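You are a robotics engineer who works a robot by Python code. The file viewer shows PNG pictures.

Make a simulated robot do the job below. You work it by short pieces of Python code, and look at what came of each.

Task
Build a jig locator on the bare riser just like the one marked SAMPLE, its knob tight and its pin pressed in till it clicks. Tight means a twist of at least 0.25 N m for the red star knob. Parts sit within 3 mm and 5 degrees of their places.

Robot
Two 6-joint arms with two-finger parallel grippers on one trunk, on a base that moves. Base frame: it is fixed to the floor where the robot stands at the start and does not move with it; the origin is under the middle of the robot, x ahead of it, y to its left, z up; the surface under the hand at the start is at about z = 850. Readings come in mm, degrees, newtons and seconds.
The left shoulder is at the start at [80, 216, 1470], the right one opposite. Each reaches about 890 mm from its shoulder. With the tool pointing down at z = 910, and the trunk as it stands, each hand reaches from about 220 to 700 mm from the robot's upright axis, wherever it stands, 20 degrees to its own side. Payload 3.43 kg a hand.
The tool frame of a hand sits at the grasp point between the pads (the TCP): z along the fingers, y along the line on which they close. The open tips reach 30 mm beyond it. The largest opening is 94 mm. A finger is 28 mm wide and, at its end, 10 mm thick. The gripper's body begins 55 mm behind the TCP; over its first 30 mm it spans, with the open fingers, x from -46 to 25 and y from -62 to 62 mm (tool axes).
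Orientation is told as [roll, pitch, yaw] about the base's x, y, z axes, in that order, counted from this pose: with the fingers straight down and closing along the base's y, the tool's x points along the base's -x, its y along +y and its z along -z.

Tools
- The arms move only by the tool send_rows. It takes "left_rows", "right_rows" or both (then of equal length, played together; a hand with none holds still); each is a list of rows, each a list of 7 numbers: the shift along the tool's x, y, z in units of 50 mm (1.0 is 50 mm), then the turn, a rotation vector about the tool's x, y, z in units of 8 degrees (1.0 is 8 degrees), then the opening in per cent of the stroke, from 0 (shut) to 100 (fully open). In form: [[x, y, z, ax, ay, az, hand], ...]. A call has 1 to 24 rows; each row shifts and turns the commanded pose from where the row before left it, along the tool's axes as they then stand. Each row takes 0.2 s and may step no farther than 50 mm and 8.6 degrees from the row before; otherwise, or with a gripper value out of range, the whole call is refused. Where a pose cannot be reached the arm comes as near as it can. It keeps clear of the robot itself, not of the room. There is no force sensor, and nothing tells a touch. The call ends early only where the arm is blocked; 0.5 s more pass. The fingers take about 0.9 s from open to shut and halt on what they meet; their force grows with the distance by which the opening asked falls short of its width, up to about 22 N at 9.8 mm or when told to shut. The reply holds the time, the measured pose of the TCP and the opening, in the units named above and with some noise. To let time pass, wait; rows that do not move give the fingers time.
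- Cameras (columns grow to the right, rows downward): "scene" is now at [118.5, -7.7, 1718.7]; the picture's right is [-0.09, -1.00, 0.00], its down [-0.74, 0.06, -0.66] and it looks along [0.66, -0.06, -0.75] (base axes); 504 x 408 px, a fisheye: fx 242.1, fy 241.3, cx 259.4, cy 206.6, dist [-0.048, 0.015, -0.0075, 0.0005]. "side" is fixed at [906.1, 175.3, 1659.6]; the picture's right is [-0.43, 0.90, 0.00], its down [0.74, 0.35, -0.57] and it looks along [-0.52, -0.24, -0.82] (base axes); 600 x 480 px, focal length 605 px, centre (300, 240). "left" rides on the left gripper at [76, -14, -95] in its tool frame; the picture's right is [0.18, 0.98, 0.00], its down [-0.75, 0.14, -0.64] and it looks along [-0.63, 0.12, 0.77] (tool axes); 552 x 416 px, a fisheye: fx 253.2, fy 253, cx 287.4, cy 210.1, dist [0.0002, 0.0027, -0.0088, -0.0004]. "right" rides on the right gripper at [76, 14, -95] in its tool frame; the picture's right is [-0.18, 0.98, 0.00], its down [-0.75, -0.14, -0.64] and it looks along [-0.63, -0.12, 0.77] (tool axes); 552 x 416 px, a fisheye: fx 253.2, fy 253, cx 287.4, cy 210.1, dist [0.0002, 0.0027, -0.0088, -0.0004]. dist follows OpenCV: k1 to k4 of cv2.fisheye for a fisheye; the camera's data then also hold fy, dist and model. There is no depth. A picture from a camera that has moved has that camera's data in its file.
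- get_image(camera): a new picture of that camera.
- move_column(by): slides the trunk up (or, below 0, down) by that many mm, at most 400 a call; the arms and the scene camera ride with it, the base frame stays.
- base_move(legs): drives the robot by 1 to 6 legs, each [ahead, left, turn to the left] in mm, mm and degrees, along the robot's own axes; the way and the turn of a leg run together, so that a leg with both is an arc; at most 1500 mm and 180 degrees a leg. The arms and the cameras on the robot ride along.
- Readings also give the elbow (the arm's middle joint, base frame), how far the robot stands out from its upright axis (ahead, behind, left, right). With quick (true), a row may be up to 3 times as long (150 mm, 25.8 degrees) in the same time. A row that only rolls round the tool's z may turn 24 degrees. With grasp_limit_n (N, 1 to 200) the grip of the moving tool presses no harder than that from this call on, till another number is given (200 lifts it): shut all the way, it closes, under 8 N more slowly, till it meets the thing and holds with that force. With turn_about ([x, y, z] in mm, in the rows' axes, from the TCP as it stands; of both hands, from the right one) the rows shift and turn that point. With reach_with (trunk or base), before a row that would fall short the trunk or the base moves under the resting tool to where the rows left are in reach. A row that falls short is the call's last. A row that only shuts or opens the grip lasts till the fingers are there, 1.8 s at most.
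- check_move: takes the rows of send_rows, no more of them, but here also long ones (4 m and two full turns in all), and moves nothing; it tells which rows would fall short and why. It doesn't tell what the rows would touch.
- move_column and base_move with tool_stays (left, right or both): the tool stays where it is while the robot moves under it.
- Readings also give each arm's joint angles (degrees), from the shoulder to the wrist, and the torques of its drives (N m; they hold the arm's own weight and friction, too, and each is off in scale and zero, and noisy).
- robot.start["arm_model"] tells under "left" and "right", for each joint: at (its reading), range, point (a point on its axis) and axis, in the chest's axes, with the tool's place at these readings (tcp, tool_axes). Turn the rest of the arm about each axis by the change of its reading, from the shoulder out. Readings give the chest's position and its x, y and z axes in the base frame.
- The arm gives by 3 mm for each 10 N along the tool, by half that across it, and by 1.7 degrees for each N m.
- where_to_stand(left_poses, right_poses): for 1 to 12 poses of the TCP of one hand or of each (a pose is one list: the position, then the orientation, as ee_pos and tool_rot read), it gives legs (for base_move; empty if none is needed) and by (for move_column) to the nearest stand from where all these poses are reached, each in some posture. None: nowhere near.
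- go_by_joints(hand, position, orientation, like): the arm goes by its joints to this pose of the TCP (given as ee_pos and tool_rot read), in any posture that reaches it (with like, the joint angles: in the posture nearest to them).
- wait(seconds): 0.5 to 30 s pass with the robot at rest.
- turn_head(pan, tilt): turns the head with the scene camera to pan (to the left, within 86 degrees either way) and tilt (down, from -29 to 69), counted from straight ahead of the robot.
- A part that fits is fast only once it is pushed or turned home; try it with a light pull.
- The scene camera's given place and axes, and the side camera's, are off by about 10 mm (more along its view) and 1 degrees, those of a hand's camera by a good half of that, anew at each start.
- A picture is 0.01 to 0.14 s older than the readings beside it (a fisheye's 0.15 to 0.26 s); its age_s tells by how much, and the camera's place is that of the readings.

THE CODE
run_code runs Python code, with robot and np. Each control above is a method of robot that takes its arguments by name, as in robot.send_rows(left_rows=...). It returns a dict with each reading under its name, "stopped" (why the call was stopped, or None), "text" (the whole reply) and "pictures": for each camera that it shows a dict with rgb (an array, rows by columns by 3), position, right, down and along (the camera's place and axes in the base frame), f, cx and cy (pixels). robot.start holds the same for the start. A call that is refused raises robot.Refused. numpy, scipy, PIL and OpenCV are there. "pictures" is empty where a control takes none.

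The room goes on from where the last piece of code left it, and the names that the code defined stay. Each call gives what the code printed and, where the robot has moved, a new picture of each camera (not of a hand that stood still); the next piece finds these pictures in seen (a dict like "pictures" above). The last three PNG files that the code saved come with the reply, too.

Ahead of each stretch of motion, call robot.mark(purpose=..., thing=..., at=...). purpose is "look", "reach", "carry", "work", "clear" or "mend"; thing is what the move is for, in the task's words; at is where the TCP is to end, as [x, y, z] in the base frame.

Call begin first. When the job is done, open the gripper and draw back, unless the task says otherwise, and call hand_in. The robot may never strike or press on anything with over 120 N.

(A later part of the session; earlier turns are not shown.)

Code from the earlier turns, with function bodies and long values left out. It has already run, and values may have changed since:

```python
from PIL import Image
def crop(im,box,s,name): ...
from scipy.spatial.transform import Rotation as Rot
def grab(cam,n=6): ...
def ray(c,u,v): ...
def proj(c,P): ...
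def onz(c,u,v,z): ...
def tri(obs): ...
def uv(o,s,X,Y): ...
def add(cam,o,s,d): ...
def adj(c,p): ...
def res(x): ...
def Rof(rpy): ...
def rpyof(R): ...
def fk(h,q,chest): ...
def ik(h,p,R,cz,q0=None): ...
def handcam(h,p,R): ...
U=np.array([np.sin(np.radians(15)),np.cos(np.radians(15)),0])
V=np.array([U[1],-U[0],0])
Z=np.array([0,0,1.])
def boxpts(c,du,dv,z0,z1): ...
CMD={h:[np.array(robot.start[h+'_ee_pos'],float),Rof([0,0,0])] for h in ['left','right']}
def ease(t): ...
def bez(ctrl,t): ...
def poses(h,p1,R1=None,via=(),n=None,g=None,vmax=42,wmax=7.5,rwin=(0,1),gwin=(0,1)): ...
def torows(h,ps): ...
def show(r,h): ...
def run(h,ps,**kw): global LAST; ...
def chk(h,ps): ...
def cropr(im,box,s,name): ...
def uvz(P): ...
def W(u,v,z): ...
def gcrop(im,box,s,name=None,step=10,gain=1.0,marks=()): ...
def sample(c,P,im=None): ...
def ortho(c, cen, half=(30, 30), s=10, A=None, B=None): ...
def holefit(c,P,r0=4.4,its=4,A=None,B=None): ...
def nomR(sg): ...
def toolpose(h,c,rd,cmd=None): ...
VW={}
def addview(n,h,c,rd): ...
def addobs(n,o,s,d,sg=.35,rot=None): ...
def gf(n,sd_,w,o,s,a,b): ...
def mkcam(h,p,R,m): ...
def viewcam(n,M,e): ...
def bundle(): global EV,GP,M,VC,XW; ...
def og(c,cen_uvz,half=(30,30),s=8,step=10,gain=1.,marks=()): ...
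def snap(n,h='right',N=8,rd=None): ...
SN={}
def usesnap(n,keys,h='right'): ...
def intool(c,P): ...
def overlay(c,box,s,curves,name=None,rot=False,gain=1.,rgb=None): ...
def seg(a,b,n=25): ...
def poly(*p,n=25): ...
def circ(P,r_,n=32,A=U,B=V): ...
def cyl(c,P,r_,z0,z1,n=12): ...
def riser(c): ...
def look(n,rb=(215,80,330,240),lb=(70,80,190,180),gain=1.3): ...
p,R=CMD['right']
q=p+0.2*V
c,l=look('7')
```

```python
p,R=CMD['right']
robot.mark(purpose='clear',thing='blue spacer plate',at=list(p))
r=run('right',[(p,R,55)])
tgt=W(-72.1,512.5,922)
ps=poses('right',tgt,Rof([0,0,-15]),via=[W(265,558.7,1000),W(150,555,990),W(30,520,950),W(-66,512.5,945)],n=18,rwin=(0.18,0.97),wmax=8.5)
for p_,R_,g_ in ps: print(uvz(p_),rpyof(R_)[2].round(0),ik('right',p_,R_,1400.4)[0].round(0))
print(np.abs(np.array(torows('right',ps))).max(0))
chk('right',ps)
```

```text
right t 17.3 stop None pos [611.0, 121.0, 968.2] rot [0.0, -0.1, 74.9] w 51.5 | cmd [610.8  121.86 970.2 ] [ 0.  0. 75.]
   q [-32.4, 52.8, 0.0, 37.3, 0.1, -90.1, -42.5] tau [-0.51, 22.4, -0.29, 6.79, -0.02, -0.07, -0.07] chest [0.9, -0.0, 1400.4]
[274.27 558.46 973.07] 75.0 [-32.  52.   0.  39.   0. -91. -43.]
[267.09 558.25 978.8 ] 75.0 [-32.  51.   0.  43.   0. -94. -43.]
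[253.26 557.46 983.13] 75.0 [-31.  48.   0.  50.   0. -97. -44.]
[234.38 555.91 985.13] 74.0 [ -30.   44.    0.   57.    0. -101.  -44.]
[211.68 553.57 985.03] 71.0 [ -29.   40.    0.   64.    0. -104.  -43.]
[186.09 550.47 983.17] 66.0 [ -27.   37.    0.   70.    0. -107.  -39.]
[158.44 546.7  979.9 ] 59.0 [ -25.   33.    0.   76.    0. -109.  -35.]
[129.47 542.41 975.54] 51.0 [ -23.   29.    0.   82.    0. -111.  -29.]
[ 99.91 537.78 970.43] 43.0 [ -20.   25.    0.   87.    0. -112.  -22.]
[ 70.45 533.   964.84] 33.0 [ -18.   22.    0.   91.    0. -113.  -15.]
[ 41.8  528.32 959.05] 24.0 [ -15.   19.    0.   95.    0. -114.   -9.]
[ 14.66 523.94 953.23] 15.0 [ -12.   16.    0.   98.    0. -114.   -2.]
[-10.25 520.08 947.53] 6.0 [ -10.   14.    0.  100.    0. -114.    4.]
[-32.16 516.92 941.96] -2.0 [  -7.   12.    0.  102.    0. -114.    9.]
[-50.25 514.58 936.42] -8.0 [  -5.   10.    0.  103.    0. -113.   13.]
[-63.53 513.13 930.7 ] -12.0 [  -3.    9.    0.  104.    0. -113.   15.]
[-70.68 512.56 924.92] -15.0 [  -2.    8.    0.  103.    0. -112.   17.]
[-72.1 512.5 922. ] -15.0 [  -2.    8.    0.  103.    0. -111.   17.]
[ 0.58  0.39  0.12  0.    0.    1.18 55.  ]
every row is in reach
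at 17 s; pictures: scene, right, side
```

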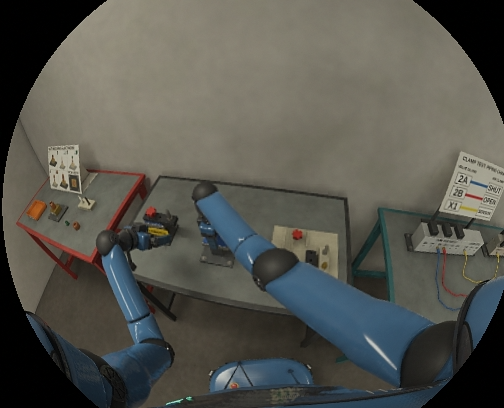

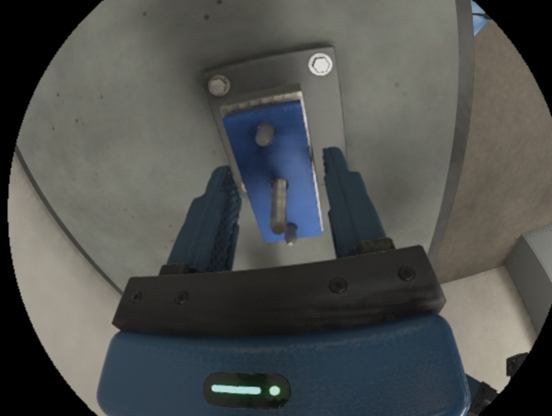

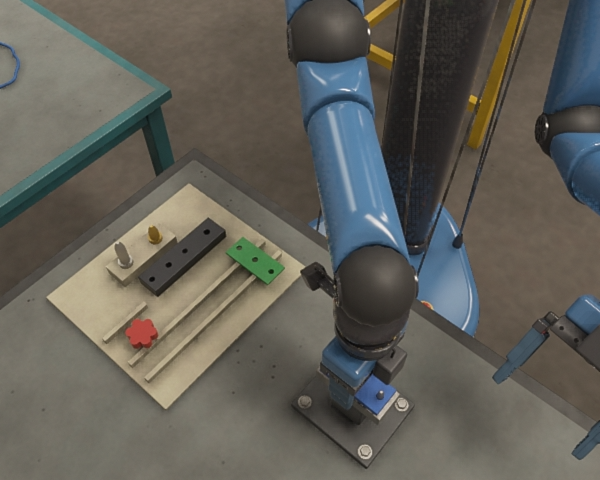

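```python
c8=snap('R8')
ps=poses('right',tgt,Rof([0,0,-15]),via=[W(265,558.7,1000),W(150,555,990),W(30,520,950),W(-66,512.5,945)],n=20,rwin=(0.17,0.98))
print(np.abs(np.array(torows('right',ps))).max(0))
robot.mark(purpose='reach',thing='black locator bar',at=list(W(-72.1,512.5,888)))
r=run('right',ps)
c=snap('R9')
for k in ['K1','K2','K3','K4','G1','G2','G3']:
    P,rr,e=holefit(c,XW[k],5 if k=='K1' else 4.4); print(k,uvz(P),uvz(XW[k]),round(rr,2),round(e,2),intool(c,P))
gcrop(c['rgb'],(150,40,450,280),4,'a.png',gain=1.3)
```

```text
camtool [611.38 121.69 968.27] [ 0.1  -0.07 74.91] read [611.  121.  968.2] [-0.  -0.1 74.9]
[ 0.52  0.36  0.1   0.    0.    1.04 55.  ]
right t 21.6 stop None pos [476.0, -203.0, 920.6] rot [0.2, 0.0, -14.9] w 51.5 | cmd [ 476.38 -202.29  922.  ] [  0.   0. -15.]
   q [-1.8, 7.9, 0.0, 103.2, 0.1, -111.0, 16.6] tau [-0.76, 11.34, -0.28, 6.37, -0.04, -0.02, -0.14] chest [0.7, -0.0, 1400.4]
   camtool [ 475.31 -203.05  920.85] [  0.13  -0.06 -14.87] read [ 476.  -203.   920.6] [  0.2   0.  -14.9]
K1 [-72.97 491.33 875.72] [-72.24 492.01 875.72] 5.26 0.21 [20.69 -0.05 44.99]
K2 [-72.98 538.29 875.73] [-72.06 539.74 875.73] 4.1 0.41 [-26.27  -0.16  45.01]
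K3 [-73.14 571.83 875.72] [-72.04 573.86 875.72] 4.55 0.2 [-59.81  -0.39  45.04]
K4 [-73.31 605.26 875.7 ] [-71.96 607.99 875.7 ] 4.13 0.23 [-93.24  -0.63  45.07]
G1 [-14.49 478.92 872.93] [-13.17 479.24 872.93] 4.39 0.07 [32.98 58.44 47.95]
G2 [ 19.13 478.99 872.92] [ 20.69 479.17 872.92] 4.7 0.04 [32.85 92.06 48.05]
G3 [ 52.69 479.05 872.89] [ 54.49 479.12 872.89] 4.44 0.22 [ 32.72 125.62  48.18]
at 22 s; pictures: scene, right, side, a.png
```

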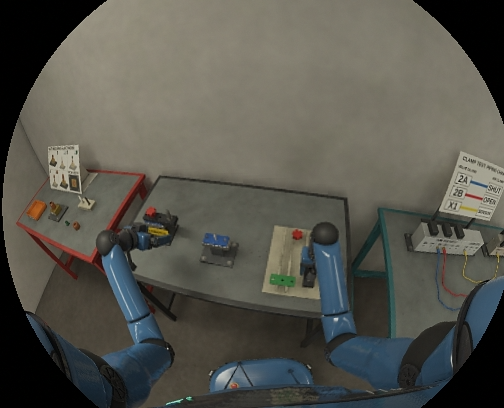

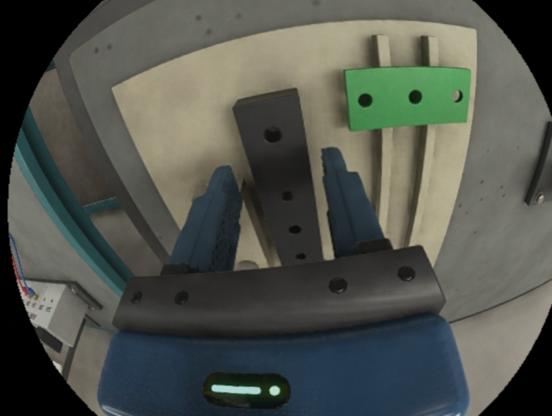

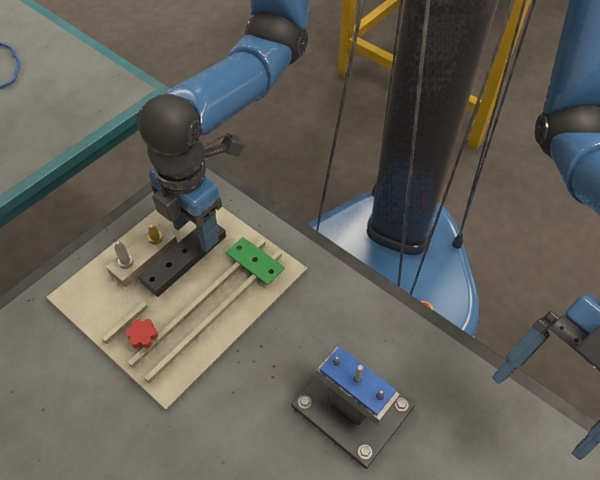

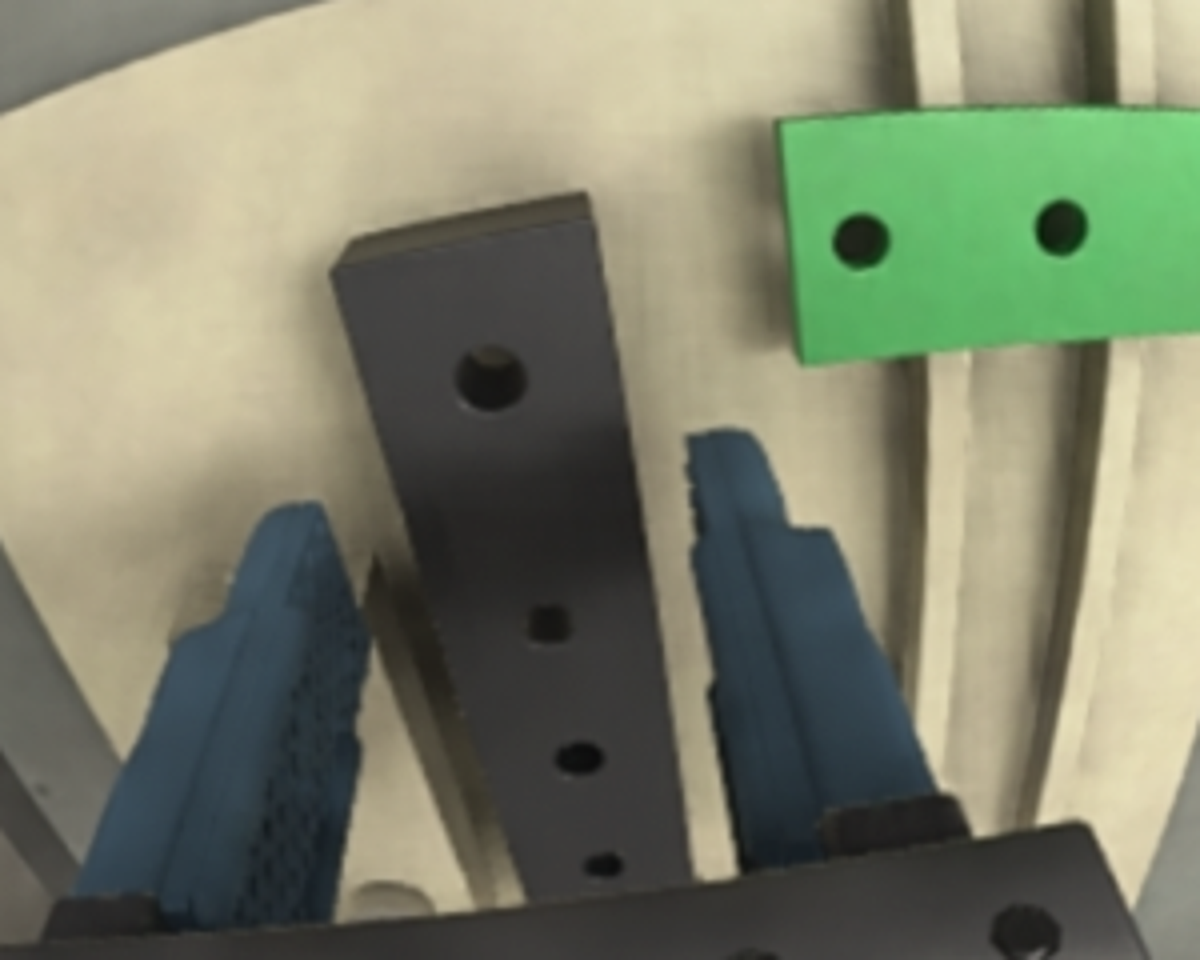

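```python
usesnap('R9',['K1','K2','K3','K4','G1','G2','G3'])
addobs('R9',(0,0),1,dict(M1=(112,89),M2=(476.5,29)),.8)
# the left hand has settled a little since L2, so the later picture is a view of its own
l=SN['L5']; VW['L5']=dict(h='left',c=l['raw'],pose=l['pose'],obs={})
for k in ['Q1','Q2','Q3','H2','H3']: VW['L5']['obs'][k]=VW['L2']['obs'].pop(k)
addobs('L5',(80,80),11,dict(T1=(1021,733),T2=(311,803),T3=(123,603),D2t=(406,482),D1t=(887,468),St=(722,278)),.4,rot=(110,90))
bundle()
print('tool',uvz(VW['R9']['pose'][0]+EV['R9'][:3]),'cmd',uvz(CMD['right'][0]))
```

```text
R0 rms 0.16 E [-0.09 -0.06 -0.29 -0.    0.01 -0.07] {}
R1 rms 0.17 E [-0.62 -0.27 -0.27 -0.    0.08 -0.06] {}
R2 rms 0.11 E [-0.05 -1.11 -0.31 -0.02 -0.06  0.03] {}
L0 rms 0.24 E [ 0.2   0.22 -0.63  0.1   0.   -0.01] {'BT': [-0.9, 0.0]}
L2 rms 0.24 E [-0.37  0.06  0.16 -0.06  0.03 -0.03] {}
side rms 0.23 E [0. 0. 0. 0. 0. 0.] {}
scene rms 0.3 E [0. 0. 0. 0. 0. 0.] {'RC': [-0.8, -0.2]}
R3 rms 0.14 E [ 0.47  0.29  0.8  -0.01  0.03  0.  ] {}
R5 rms 0.22 E [ 0.3  -0.07 -0.3  -0.05 -0.   -0.01] {}
R9 rms 0.3 E [ 0.37  0.62  1.18 -0.03 -0.06  0.14] {'M2': [-0.8, -0.6]}
L5 rms 0.4 E [-0.23  0.02  0.1  -0.01  0.02 -0.05] {'Q2': [-0.0, 1.1], 'Q3': [0.9, 0.2], 'H2': [-0.2, -0.9]}
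grip rms 0.35862973743053
scene [-1.78 -3.18 -4.15  0.27 -0.87 -0.13] +- [5.68 5.88 3.7  0.34 0.32 0.24]
side [ 7.3  -1.34 -0.75  0.16 -0.07 -0.15] +- [2.28 2.12 1.8  0.13 0.14 0.11]
left [ 1.14  2.53 -3.72  0.62 -0.16 -0.06] +- [0.96 1.   1.03 0.19 0.15 0.11]
right [ 2.07  5.1  -3.68  0.13  0.18  0.38] +- [0.41 0.29 0.73 0.09 0.1  0.05]
{'F': array([13.46,  1.25, 29.65]), 'Bk': array([-13.33,   1.11,  29.76]), 'S': array([13.92, 14.64,  0.17]), 'N': array([-11.56,  -0.99,   5.05]), 's1': array([ 24.22,  39.65, -64.64]), 's2': array([ 24.23,  21.75, -64.62]), 'b1': array([ 23.6 ,  47.03, -55.99])}
G1 [-13.44 479.15 873.08] +- [0.32 0.31 0.79]
G2 [ 20.45 479.1  873.09] +- [0.31 0.33 0.79]
G3 [ 54.29 479.08 873.06] +- [0.32 0.37 0.79]
B2 [ 20.72 578.99 875.94] +- [0.34 0.34 0.8 ]
B3 [ 54.64 578.93 875.97] +- [0.35 0.37 0.8 ]
K1 [-72.52 491.87 875.72] +- [0.35 0.32 0.81]
K4 [-72.41 607.9  875.68] +- [0.41 0.37 0.81]
ST [-123.8   613.94  929.66] +- [1.16 0.97 1.4 ]
BT [-123.84  553.96  908.94] +- [1.08 0.89 1.56]
M2 [ 84.77 429.22 855.65] +- [0.41 0.48 0.85]
RC [224.55 599.55 867.29] +- [0.52 0.6  0.85]
T4 [226.21 580.43 939.64] +- [0.49 0.58 0.8 ]
RA [224.77 517.89 867.28] +- [0.49 0.61 0.85]
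B1 [-13.27 578.96 875.95] +- [0.35 0.33 0.8 ]
K2 [-72.42 539.59 875.71] +- [0.37 0.35 0.81]
K3 [-72.45 573.72 875.69] +- [0.38 0.35 0.81]
M3 [ 85.74 727.96 855.65] +- [0.64 0.61 0.86]
KN [-11.06 678.27 884.2 ] +- [1.27 1.52 2.04]
RB [326.71 517.59 867.34] +- [0.57 0.72 0.85]
T1 [226.87 537.26 939.6 ] +- [0.45 0.56 0.8 ]
T2 [324.74 537.89 939.64] +- [0.59 0.72 0.8 ]
T3 [324.75 579.93 939.6 ] +- [0.62 0.72 0.8 ]
D2t [309.37 558.8  962.63] +- [0.59 0.68 0.83]
D1t [241.47 558.83 962.59] +- [0.55 0.58 0.83]
St [275.44 558.83 983.96] +- [0.49 0.62 0.86]
RD [326.91 599.73 867.31] +- [0.67 0.76 0.85]
M1 [-182.45  430.83  855.64] +- [0.72 0.75 0.86]
M4 [-181.75  728.82  855.64] +- [0.82 0.97 0.86]
H3 [ 308.57  559.79 1000.05] +- [0.51 0.64 0.81]
Q2 [319.54 540.16 999.96] +- [0.56 0.71 0.82]
Q3 [ 319.33  579.31 1000.  ] +- [0.54 0.69 0.81]
Q1 [ 229.91  539.81 1000.01] +- [0.44 0.55 0.82]
Q4 [ 229.92  579.17 1000.01] +- [0.49 0.55 0.82]
H1 [ 240.65  559.55 1000.  ] +- [0.43 0.54 0.82]
H2 [ 274.63  559.67 1000.03] +- [0.45 0.58 0.82]
tool [-72.3  512.19 921.9 ] cmd [-72.1 512.5 922. ]
at 22 s; pictures: none, as the robot has not moved
```

```python
q=W(-72.25,512.8,888.5)
ps=poses('right',q,n=4)
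r=run('right',ps)
tau_empty=np.array(r['right_joint torques'])
r=run('right',[(q,CMD['right'][1],0)])
c=snap('R10')
for k in ['K1','K2','K3','G1','G2','G3']:
    P,rr,e=holefit(c,XW[k],5 if k=='K1' else 4.4); print(k,uvz(P),uvz(XW[k]),round(rr,2),round(e,2),intool(c,P))
gcrop(c['rgb'],(150,60,450,280),4,'a.png',gain=1.5)
```

```text
right t 22.8 stop None pos [475.1, -203.2, 887.5] rot [0.2, 0.0, -14.7] w 51.5 | cmd [ 476.63 -202.51  888.5 ] [  0.   0. -15.]
   q [-1.7, 6.7, 0.0, 98.6, 0.1, -105.2, 16.5] tau [-0.71, 11.25, -0.25, 6.21, 0.04, 0.07, -0.07] chest [0.7, -0.0, 1400.4]
right t 24.1 stop None pos [475.6, -202.7, 888.0] rot [0.1, -0.1, -15.1] w 40.1 | cmd [ 476.63 -202.51  888.5 ] [  0.   0. -15.]
   q [-1.8, 6.9, 0.0, 98.5, 0.1, -105.3, 16.8] tau [-0.43, 11.4, -0.33, 5.98, -0.26, -0.1, -0.06] chest [0.5, -0.0, 1400.4]
   camtool [ 475.17 -201.8   887.23] [  0.15  -0.05 -15.1 ] read [ 475.6 -202.7  888. ] [  0.1  -0.1 -15.1]
K1 [-72.12 491.13 875.72] [-72.52 491.87 875.72] 5.32 0.1 [20.41  0.14 11.87]
K2 [-72.2  539.28 875.71] [-72.42 539.59 875.71] 4.15 0.6 [-27.73   0.15  11.94]
K3 [-72.12 573.38 875.69] [-72.45 573.72 875.69] 4.75 0.95 [-61.84   0.29  12.01]
G1 [-12.35 478.32 873.08] [-13.44 479.15 873.08] 4.51 0.08 [33.33 59.88 14.62]
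G2 [ 21.59 478.34 873.09] [ 20.45 479.1  873.09] 4.76 0.06 [33.38 93.82 14.68]
G3 [ 55.62 478.36 873.06] [ 54.29 479.08 873.06] 4.5 0.19 [ 33.42 127.85  14.79]
at 24 s; pictures: scene, right, side, a.png
```

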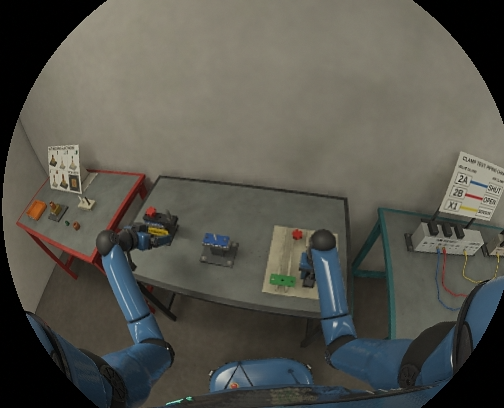

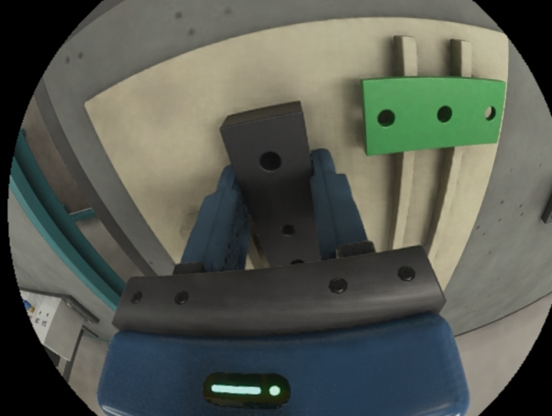

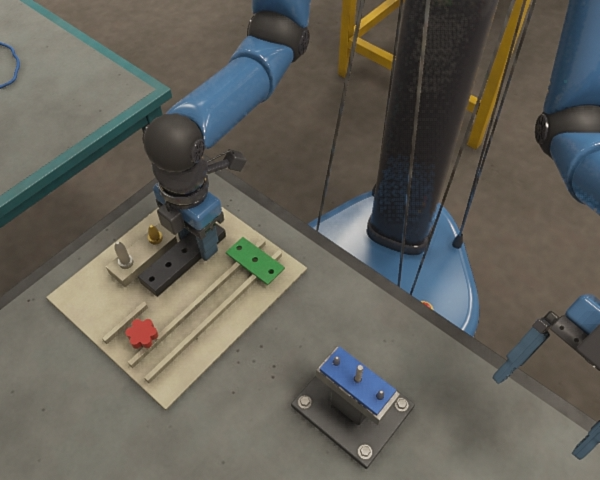

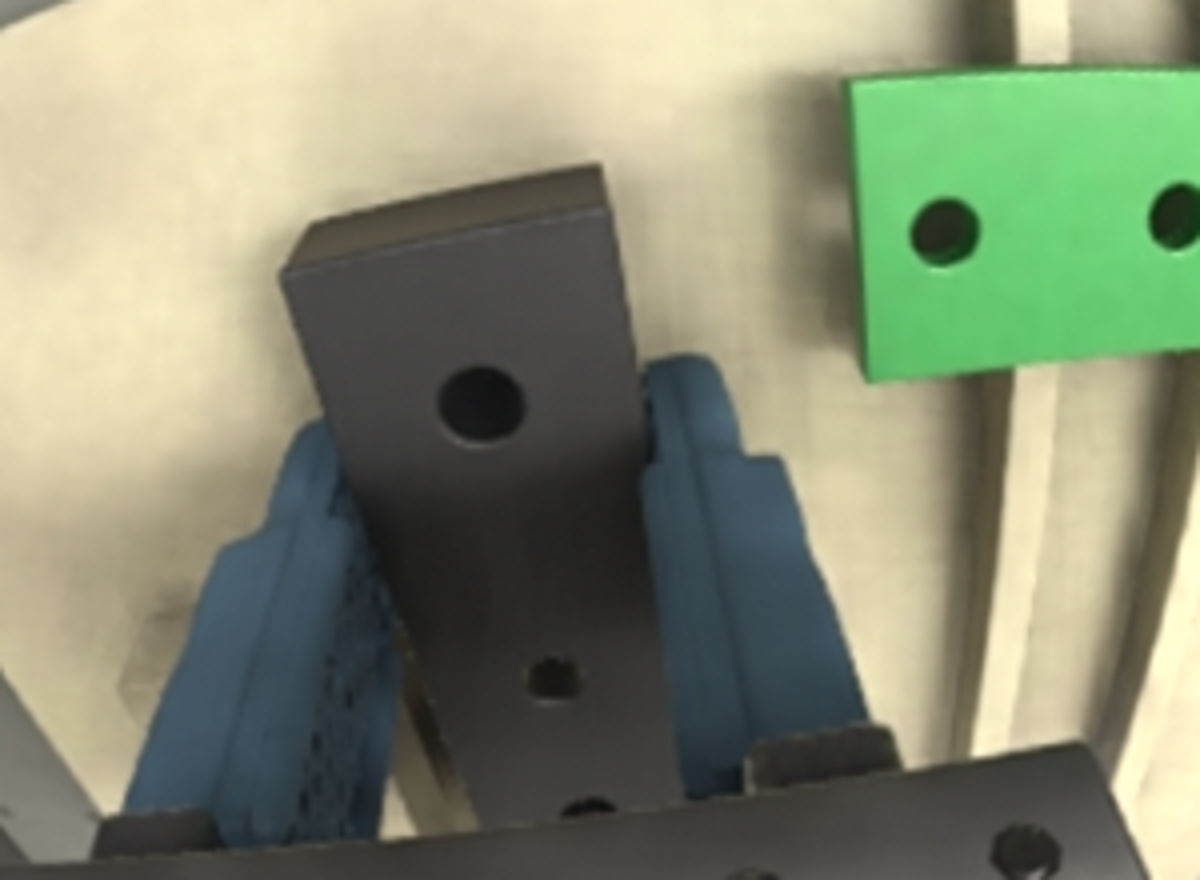

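```python
robot.mark(purpose='carry',thing='black locator bar',at=list(W(213.9,558.8,980)))
r=run('right',poses('right',W(-66,513,925),via=[W(-72.25,512.8,912)],n=5))
print(np.array(r['right_joint torques'])-tau_empty)
c=snap('R11'); s11=grab('side',6)
for k,x in [('K1',20.4),('K2',-27.7)]:
    P,rr,e=holefit(c,c['pose'][0]+c['pose'][1]@np.array([x,0.1,11.9]),5 if k=='K1' else 4.4); print(k,intool(c,P),rr,e,uvz(P))
gcrop(c['rgb'],(150,60,450,280),4,'a.png',gain=1.5)
a=gcrop(SN['R10']['rgb'],(210,90,340,275),4,gain=2);b=gcrop(c['rgb'],(210,90,340,275),4,gain=2)
Image.fromarray(np.hstack([a,b])).save('b.png')
```

```text
right t 25.5 stop None pos [478.6, -198.5, 924.6] rot [0.1, 0.5, -14.9] w 40.1 | cmd [ 478.44 -196.53  925.  ] [  0.   0. -15.]
   q [-2.5, 8.7, 0.0, 103.0, 0.2, -112.1, 17.5] tau [-0.51, 15.43, -0.39, 9.25, -0.03, 0.21, -0.08] chest [2.2, -1.2, 1400.4]
[ 0.2   4.18 -0.14  3.04 -0.07  0.14 -0.01]
   camtool [ 478.98 -197.07  925.51] [  0.02   0.45 -15.  ] read [ 478.6 -198.5  924.6] [  0.1   0.5 -14.9]
K1 [19.98  0.13 11.9 ] 5.233541877924005 0.1903843491106698 [-67.01 493.59 913.32]
K2 [-26.84   0.34  11.91] 3.971906134659826 0.32164908163103045 [-66.75 540.4  912.93]
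at 26 s; pictures: scene, right, side, a.png, b.png
```

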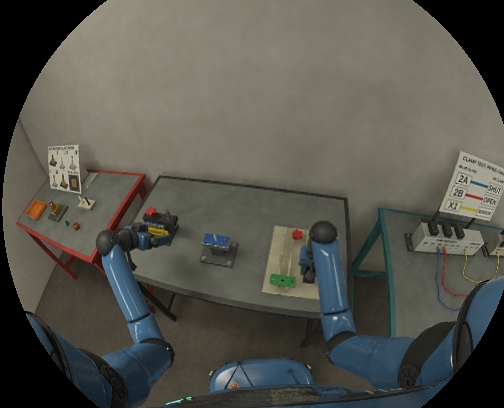

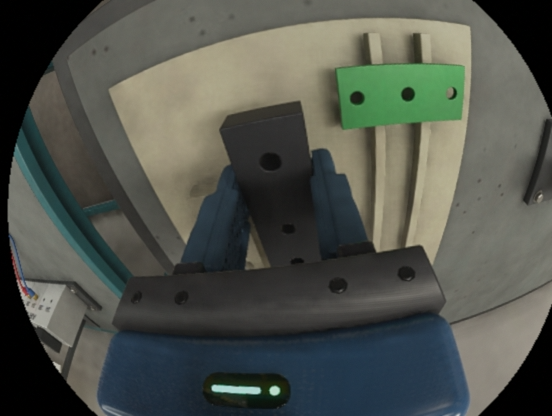

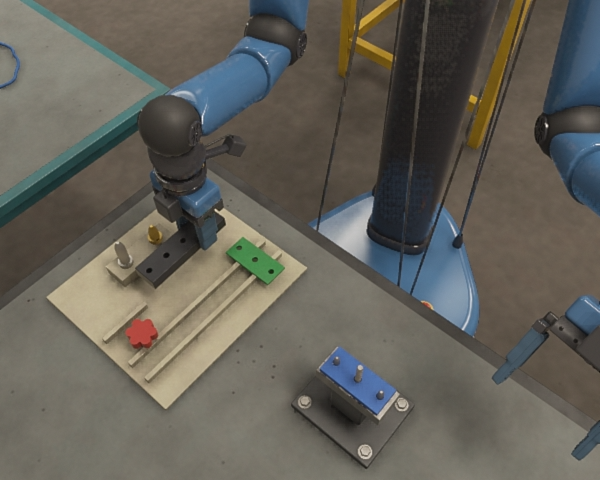

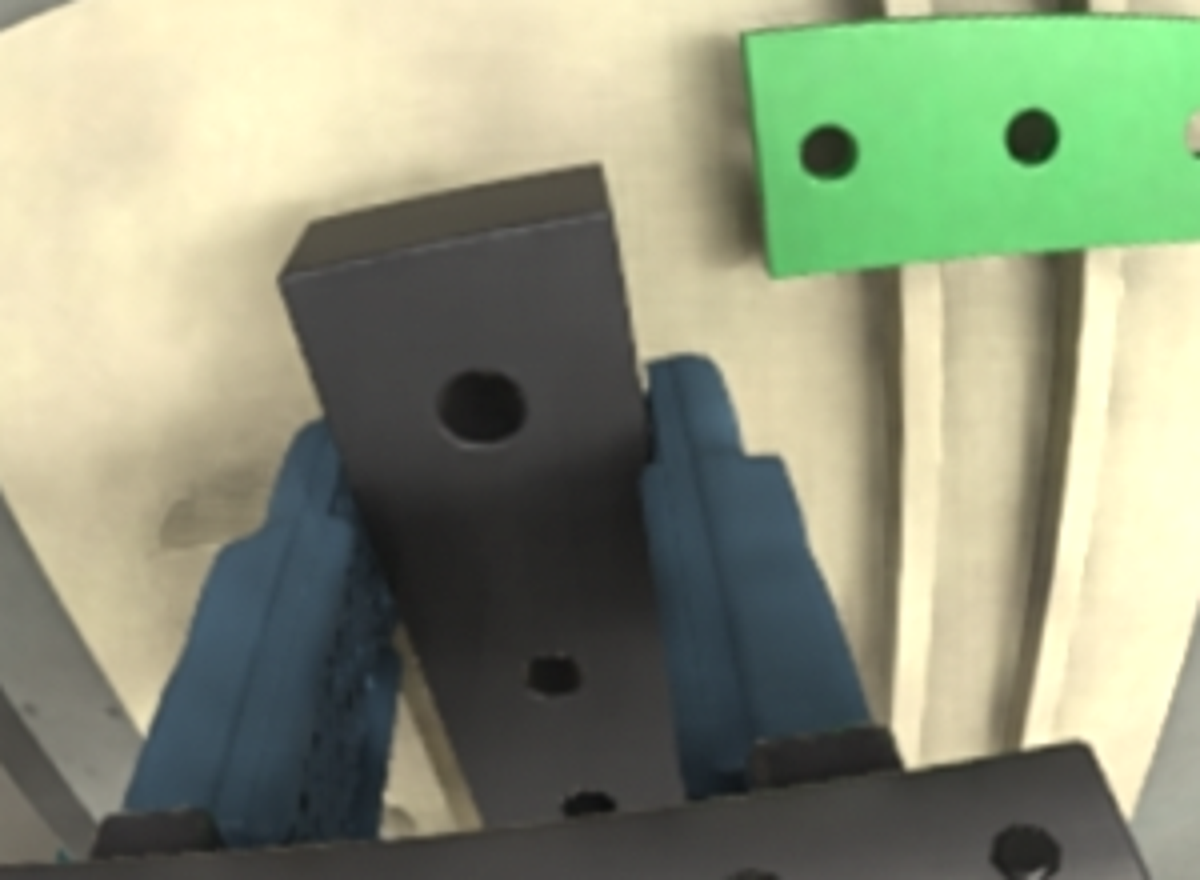

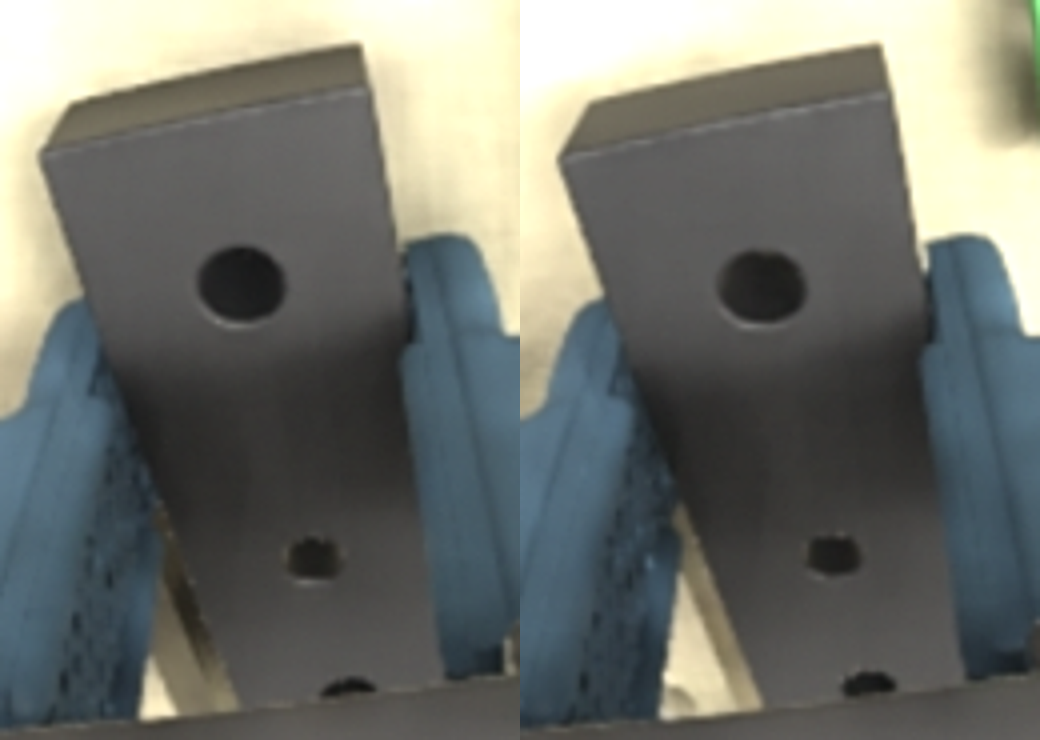

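```python
def Rt(yaw,ty=0,tx=0): return Rof([0,0,yaw])@Rot.from_rotvec(np.radians([tx,ty,0])).as_matrix()
tgt=W(213.3,558.8,1028)
ps=poses('right',tgt,Rt(75,-1.8),via=[W(-40,515,945),W(60,535,965),W(150,555,1020),W(200,558.8,1040)],n=24,rwin=(0.12,1.0))
bar=np.array([[x,y,32.5+max(0,-x)*.035] for x in np.linspace(-106,42,38) for y in np.linspace(-20,20,9)])
obst=[((237,245),(555,563),963),((271,280),(554,563),984),((305,313),(555,563),963),((226,325),(537,581),948),((-33,12),(657,701),889),((-24,66),(459,500),874),((-134,-113),(604,624),930),((-134,-113),(544,564),909)]
for p_,R_,g_ in ps:
    B=np.array([uvz(b) for b in p_+bar@R_.T]); cl=[]
    for (u0,u1),(v0,v1),zt in obst:
        d=np.c_[np.maximum(0,np.maximum(u0-B[:,0],B[:,0]-u1)),np.maximum(0,np.maximum(v0-B[:,1],B[:,1]-v1)),np.maximum(0,B[:,2]-zt)]; cl.append(np.linalg.norm(d,axis=1).min())
    print(uvz(p_),rpyof(R_)[2].round(0),ik('right',p_,R_,1400.4)[0][5].round(1),np.round(cl))
print(np.abs(np.array(torows('right',ps))).max(0)); chk('right',ps)
```

```text
[-64.76 513.11 925.91] -15.0 -111.7 [282. 316. 350. 271.  40.  28.  28.  28.]
[-61.01 513.51 928.27] -15.0 -112.0 [278. 312. 346. 267.  38.  28.  32.  32.]
[-54.78 514.34 931.52] -15.0 -112.5 [272. 306. 340. 261.  37.  27.  38.  38.]
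[-46.24 515.65 935.37] -14.0 -112.9 [263. 297. 331. 251.  37.  29.  48.  47.]
[-35.65 517.41 939.71] -12.0 -113.4 [250. 284. 318. 239.  37.  33.  61.  58.]
[-23.3  519.59 944.5 ] -10.0 -113.8 [235. 269. 303. 223.  36.  38.  77.  72.]
[ -9.47 522.11 949.75] -6.0 -114.1 [217. 251. 284. 203.  37.  43.  95.  86.]
[  5.57 524.92 955.46] -2.0 -114.5 [196. 229. 263. 182.  39.  49. 114. 101.]
[ 21.55 527.95 961.6 ] 3.0 -114.7 [173. 206. 239. 158.  49.  55. 132. 115.]
[ 38.22 531.14 968.12] 9.0 -114.9 [149. 181. 213. 132.  70.  61. 148. 127.]
[ 55.32 534.4  974.96] 15.0 -115.1 [124. 155. 187. 107.  94.  68. 161. 139.]
[ 72.61 537.68 982.04] 21.0 -115.1 [ 99. 129. 161.  81. 115.  75. 171. 153.]
[ 89.86 540.91 989.24] 27.0 -115.1 [ 74. 104. 136.  56. 134.  82. 181. 168.]
[106.85 544.02 996.42] 34.0 -114.9 [ 52.  80. 111.  35. 148.  91. 193. 184.]
[ 123.36  546.96 1003.44] 40.0 -114.7 [ 33.  57.  88.  24. 157. 102. 206. 201.]
[ 139.18  549.67 1010.12] 46.0 -114.3 [ 21.  35.  67.  28. 163. 113. 219. 217.]
[ 154.12  552.09 1016.25] 52.0 -113.8 [ 20.  16.  50.  35. 169. 124. 233. 233.]
[ 167.97  554.18 1021.64] 57.0 -113.3 [ 26.   5.  39.  40. 177. 135. 247. 249.]
[ 180.54  555.91 1026.02] 62.0 -112.6 [ 30.   9.  34.  45. 185. 145. 260. 263.]
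[ 191.6   557.23 1029.14] 67.0 -111.9 [ 33.  12.  33.  48. 193. 153. 271. 275.]
[ 200.88  558.14 1030.69] 70.0 -111.1 [ 35.  14.  35.  50. 200. 160. 281. 285.]
[ 207.93  558.64 1030.46] 73.0 -110.2 [ 35.  14.  35.  50. 204. 164. 288. 293.]
[ 212.07  558.79 1028.92] 74.0 -109.6 [ 33.  12.  33.  48. 207. 165. 292. 297.]
[ 213.3  558.8 1028. ] 75.0 -109.3 [ 32.  11.  32.  47. 207. 165. 294. 298.]
[0.29 0.3  0.14 0.01 0.01 0.8  0.  ]
every row is in reach
at 26 s; pictures: scene, side
```

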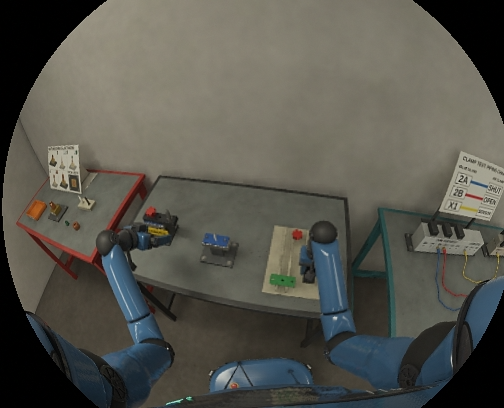

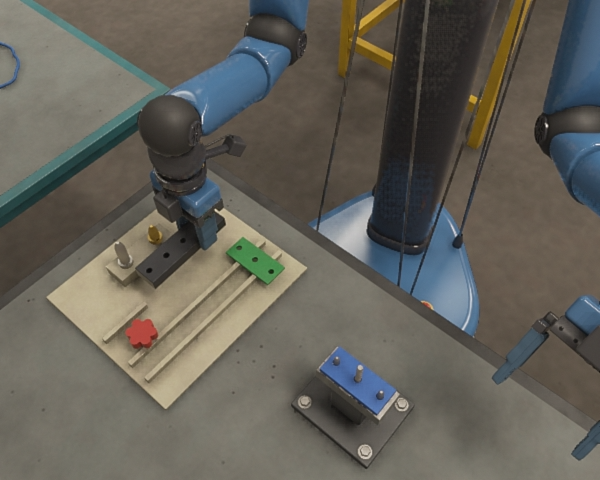

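```python
tgt=W(213.3,558.8,1030)
ps=poses('right',tgt,Rt(75,-1.8),via=[W(-45,525,950),W(50,585,985),W(140,610,1050),W(205,565,1052)],n=24,rwin=(0.12,1.0))
mn=[];q6=[]
for p_,R_,g_ in ps:
    B=np.array([uvz(b) for b in p_+bar@R_.T]); cl=[]
    for (u0,u1),(v0,v1),zt in obst:
        d=np.c_[np.maximum(0,np.maximum(u0-B[:,0],B[:,0]-u1)),np.maximum(0,np.maximum(v0-B[:,1],B[:,1]-v1)),np.maximum(0,B[:,2]-zt)]; cl.append(np.linalg.norm(d,axis=1).min())
    mn.append(min(cl)); q6.append(ik('right',p_,R_,1400.4)[0][5])
print(np.round(mn),np.round(q6,1))
assert min(mn)>12 and min(q6)>-114.8
r=run('right',ps)
c=snap('R12'); l=snap('L12','left'); s12=grab('side',8)
gcrop(c['rgb'],(190,60,380,280),5,'a.png',gain=1.5)
cropr(l['rgb'],(50,70,200,190),8,'b.png')
gcrop(s12['rgb'],(270,290,425,445),7,'c.png',gain=1.3)
```

```text
[28. 29. 30. 31. 30. 30. 34. 41. 51. 69. 86. 96. 86. 69. 58. 53. 44. 32.
 25. 23. 21. 18. 15. 13.] [-111.7 -112.1 -112.6 -113.2 -113.7 -114.2 -114.6 -114.9 -115.2 -115.3
 -115.4 -115.3 -115.2 -114.9 -114.6 -114.2 -113.6 -113.1 -112.5 -111.8
 -111.1 -110.4 -109.8 -109.6]
Traceback (most recent call last):
  File "code33", line 11, in <module>
    assert min(mn)>12 and min(q6)>-114.8
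           ^^^^^^^^^^^^^^^^^^^^^^^^^^^^^
AssertionError
at 26 s; pictures: none, as the robot has not moved
```

```python
ps=poses('right',tgt,Rt(75,-1.8),via=[W(-45,525,947),W(50,590,970),W(145,615,1050),W(205,565,1052)],n=24,rwin=(0.12,1.0))
mn=[];q6=[]
for p_,R_,g_ in ps:
    B=np.array([uvz(b) for b in p_+bar@R_.T]); cl=[]
    for (u0,u1),(v0,v1),zt in obst:
        d=np.c_[np.maximum(0,np.maximum(u0-B[:,0],B[:,0]-u1)),np.maximum(0,np.maximum(v0-B[:,1],B[:,1]-v1)),np.maximum(0,B[:,2]-zt)]; cl.append(np.linalg.norm(d,axis=1).min())
    mn.append(min(cl)); q6.append(ik('right',p_,R_,1400.4)[0][5])
print(np.round(mn),np.round(q6,1))
assert min(mn)>12 and min(q6)>-114.6
r=run('right',ps)
c=snap('R12'); l=snap('L12','left'); s12=grab('side',8)
gcrop(c['rgb'],(190,60,380,280),5,'a.png',gain=1.5)
cropr(l['rgb'],(50,70,200,190),8,'b.png')
gcrop(s12['rgb'],(270,290,425,445),7,'c.png',gain=1.3)
```

```text
[28. 28. 29. 30. 27. 27. 30. 36. 47. 64. 82. 92. 85. 68. 56. 51. 45. 32.
 25. 23. 21. 18. 15. 13.] [-111.7 -112.1 -112.5 -112.8 -113.2 -113.5 -113.7 -113.9 -114.1 -114.1
 -114.1 -114.1 -114.  -113.8 -113.6 -113.3 -112.9 -112.5 -112.1 -111.6
 -111.  -110.3 -109.8 -109.6]
right t 30.5 stop None pos [595.8, 60.9, 1031.5] rot [-0.4, -2.6, 74.7] w 40.2 | cmd [ 594.97   61.4  1030.  ] [ 0.  -1.8 75. ]
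   q [-27.7, 41.6, 0.0, 70.2, 1.7, -109.6, -46.3] tau [-1.27, 20.89, -0.04, 7.0, 0.13, -0.42, -0.26] chest [1.5, -0.4, 1399.7]
   camtool [ 595.43   59.77 1031.92] [-0.46 -2.71 74.56] read [ 595.8   60.9 1031.5] [-0.4 -2.6 74.7]
   camtool [ 577.33  324.94 1040.9 ] [ -0.15 -45.17 -24.75] read [ 576.9  323.9 1039.8] [ -0.  -45.  -24.9]
at 31 s; pictures: scene, right, side, a.png, b.png, c.png
```

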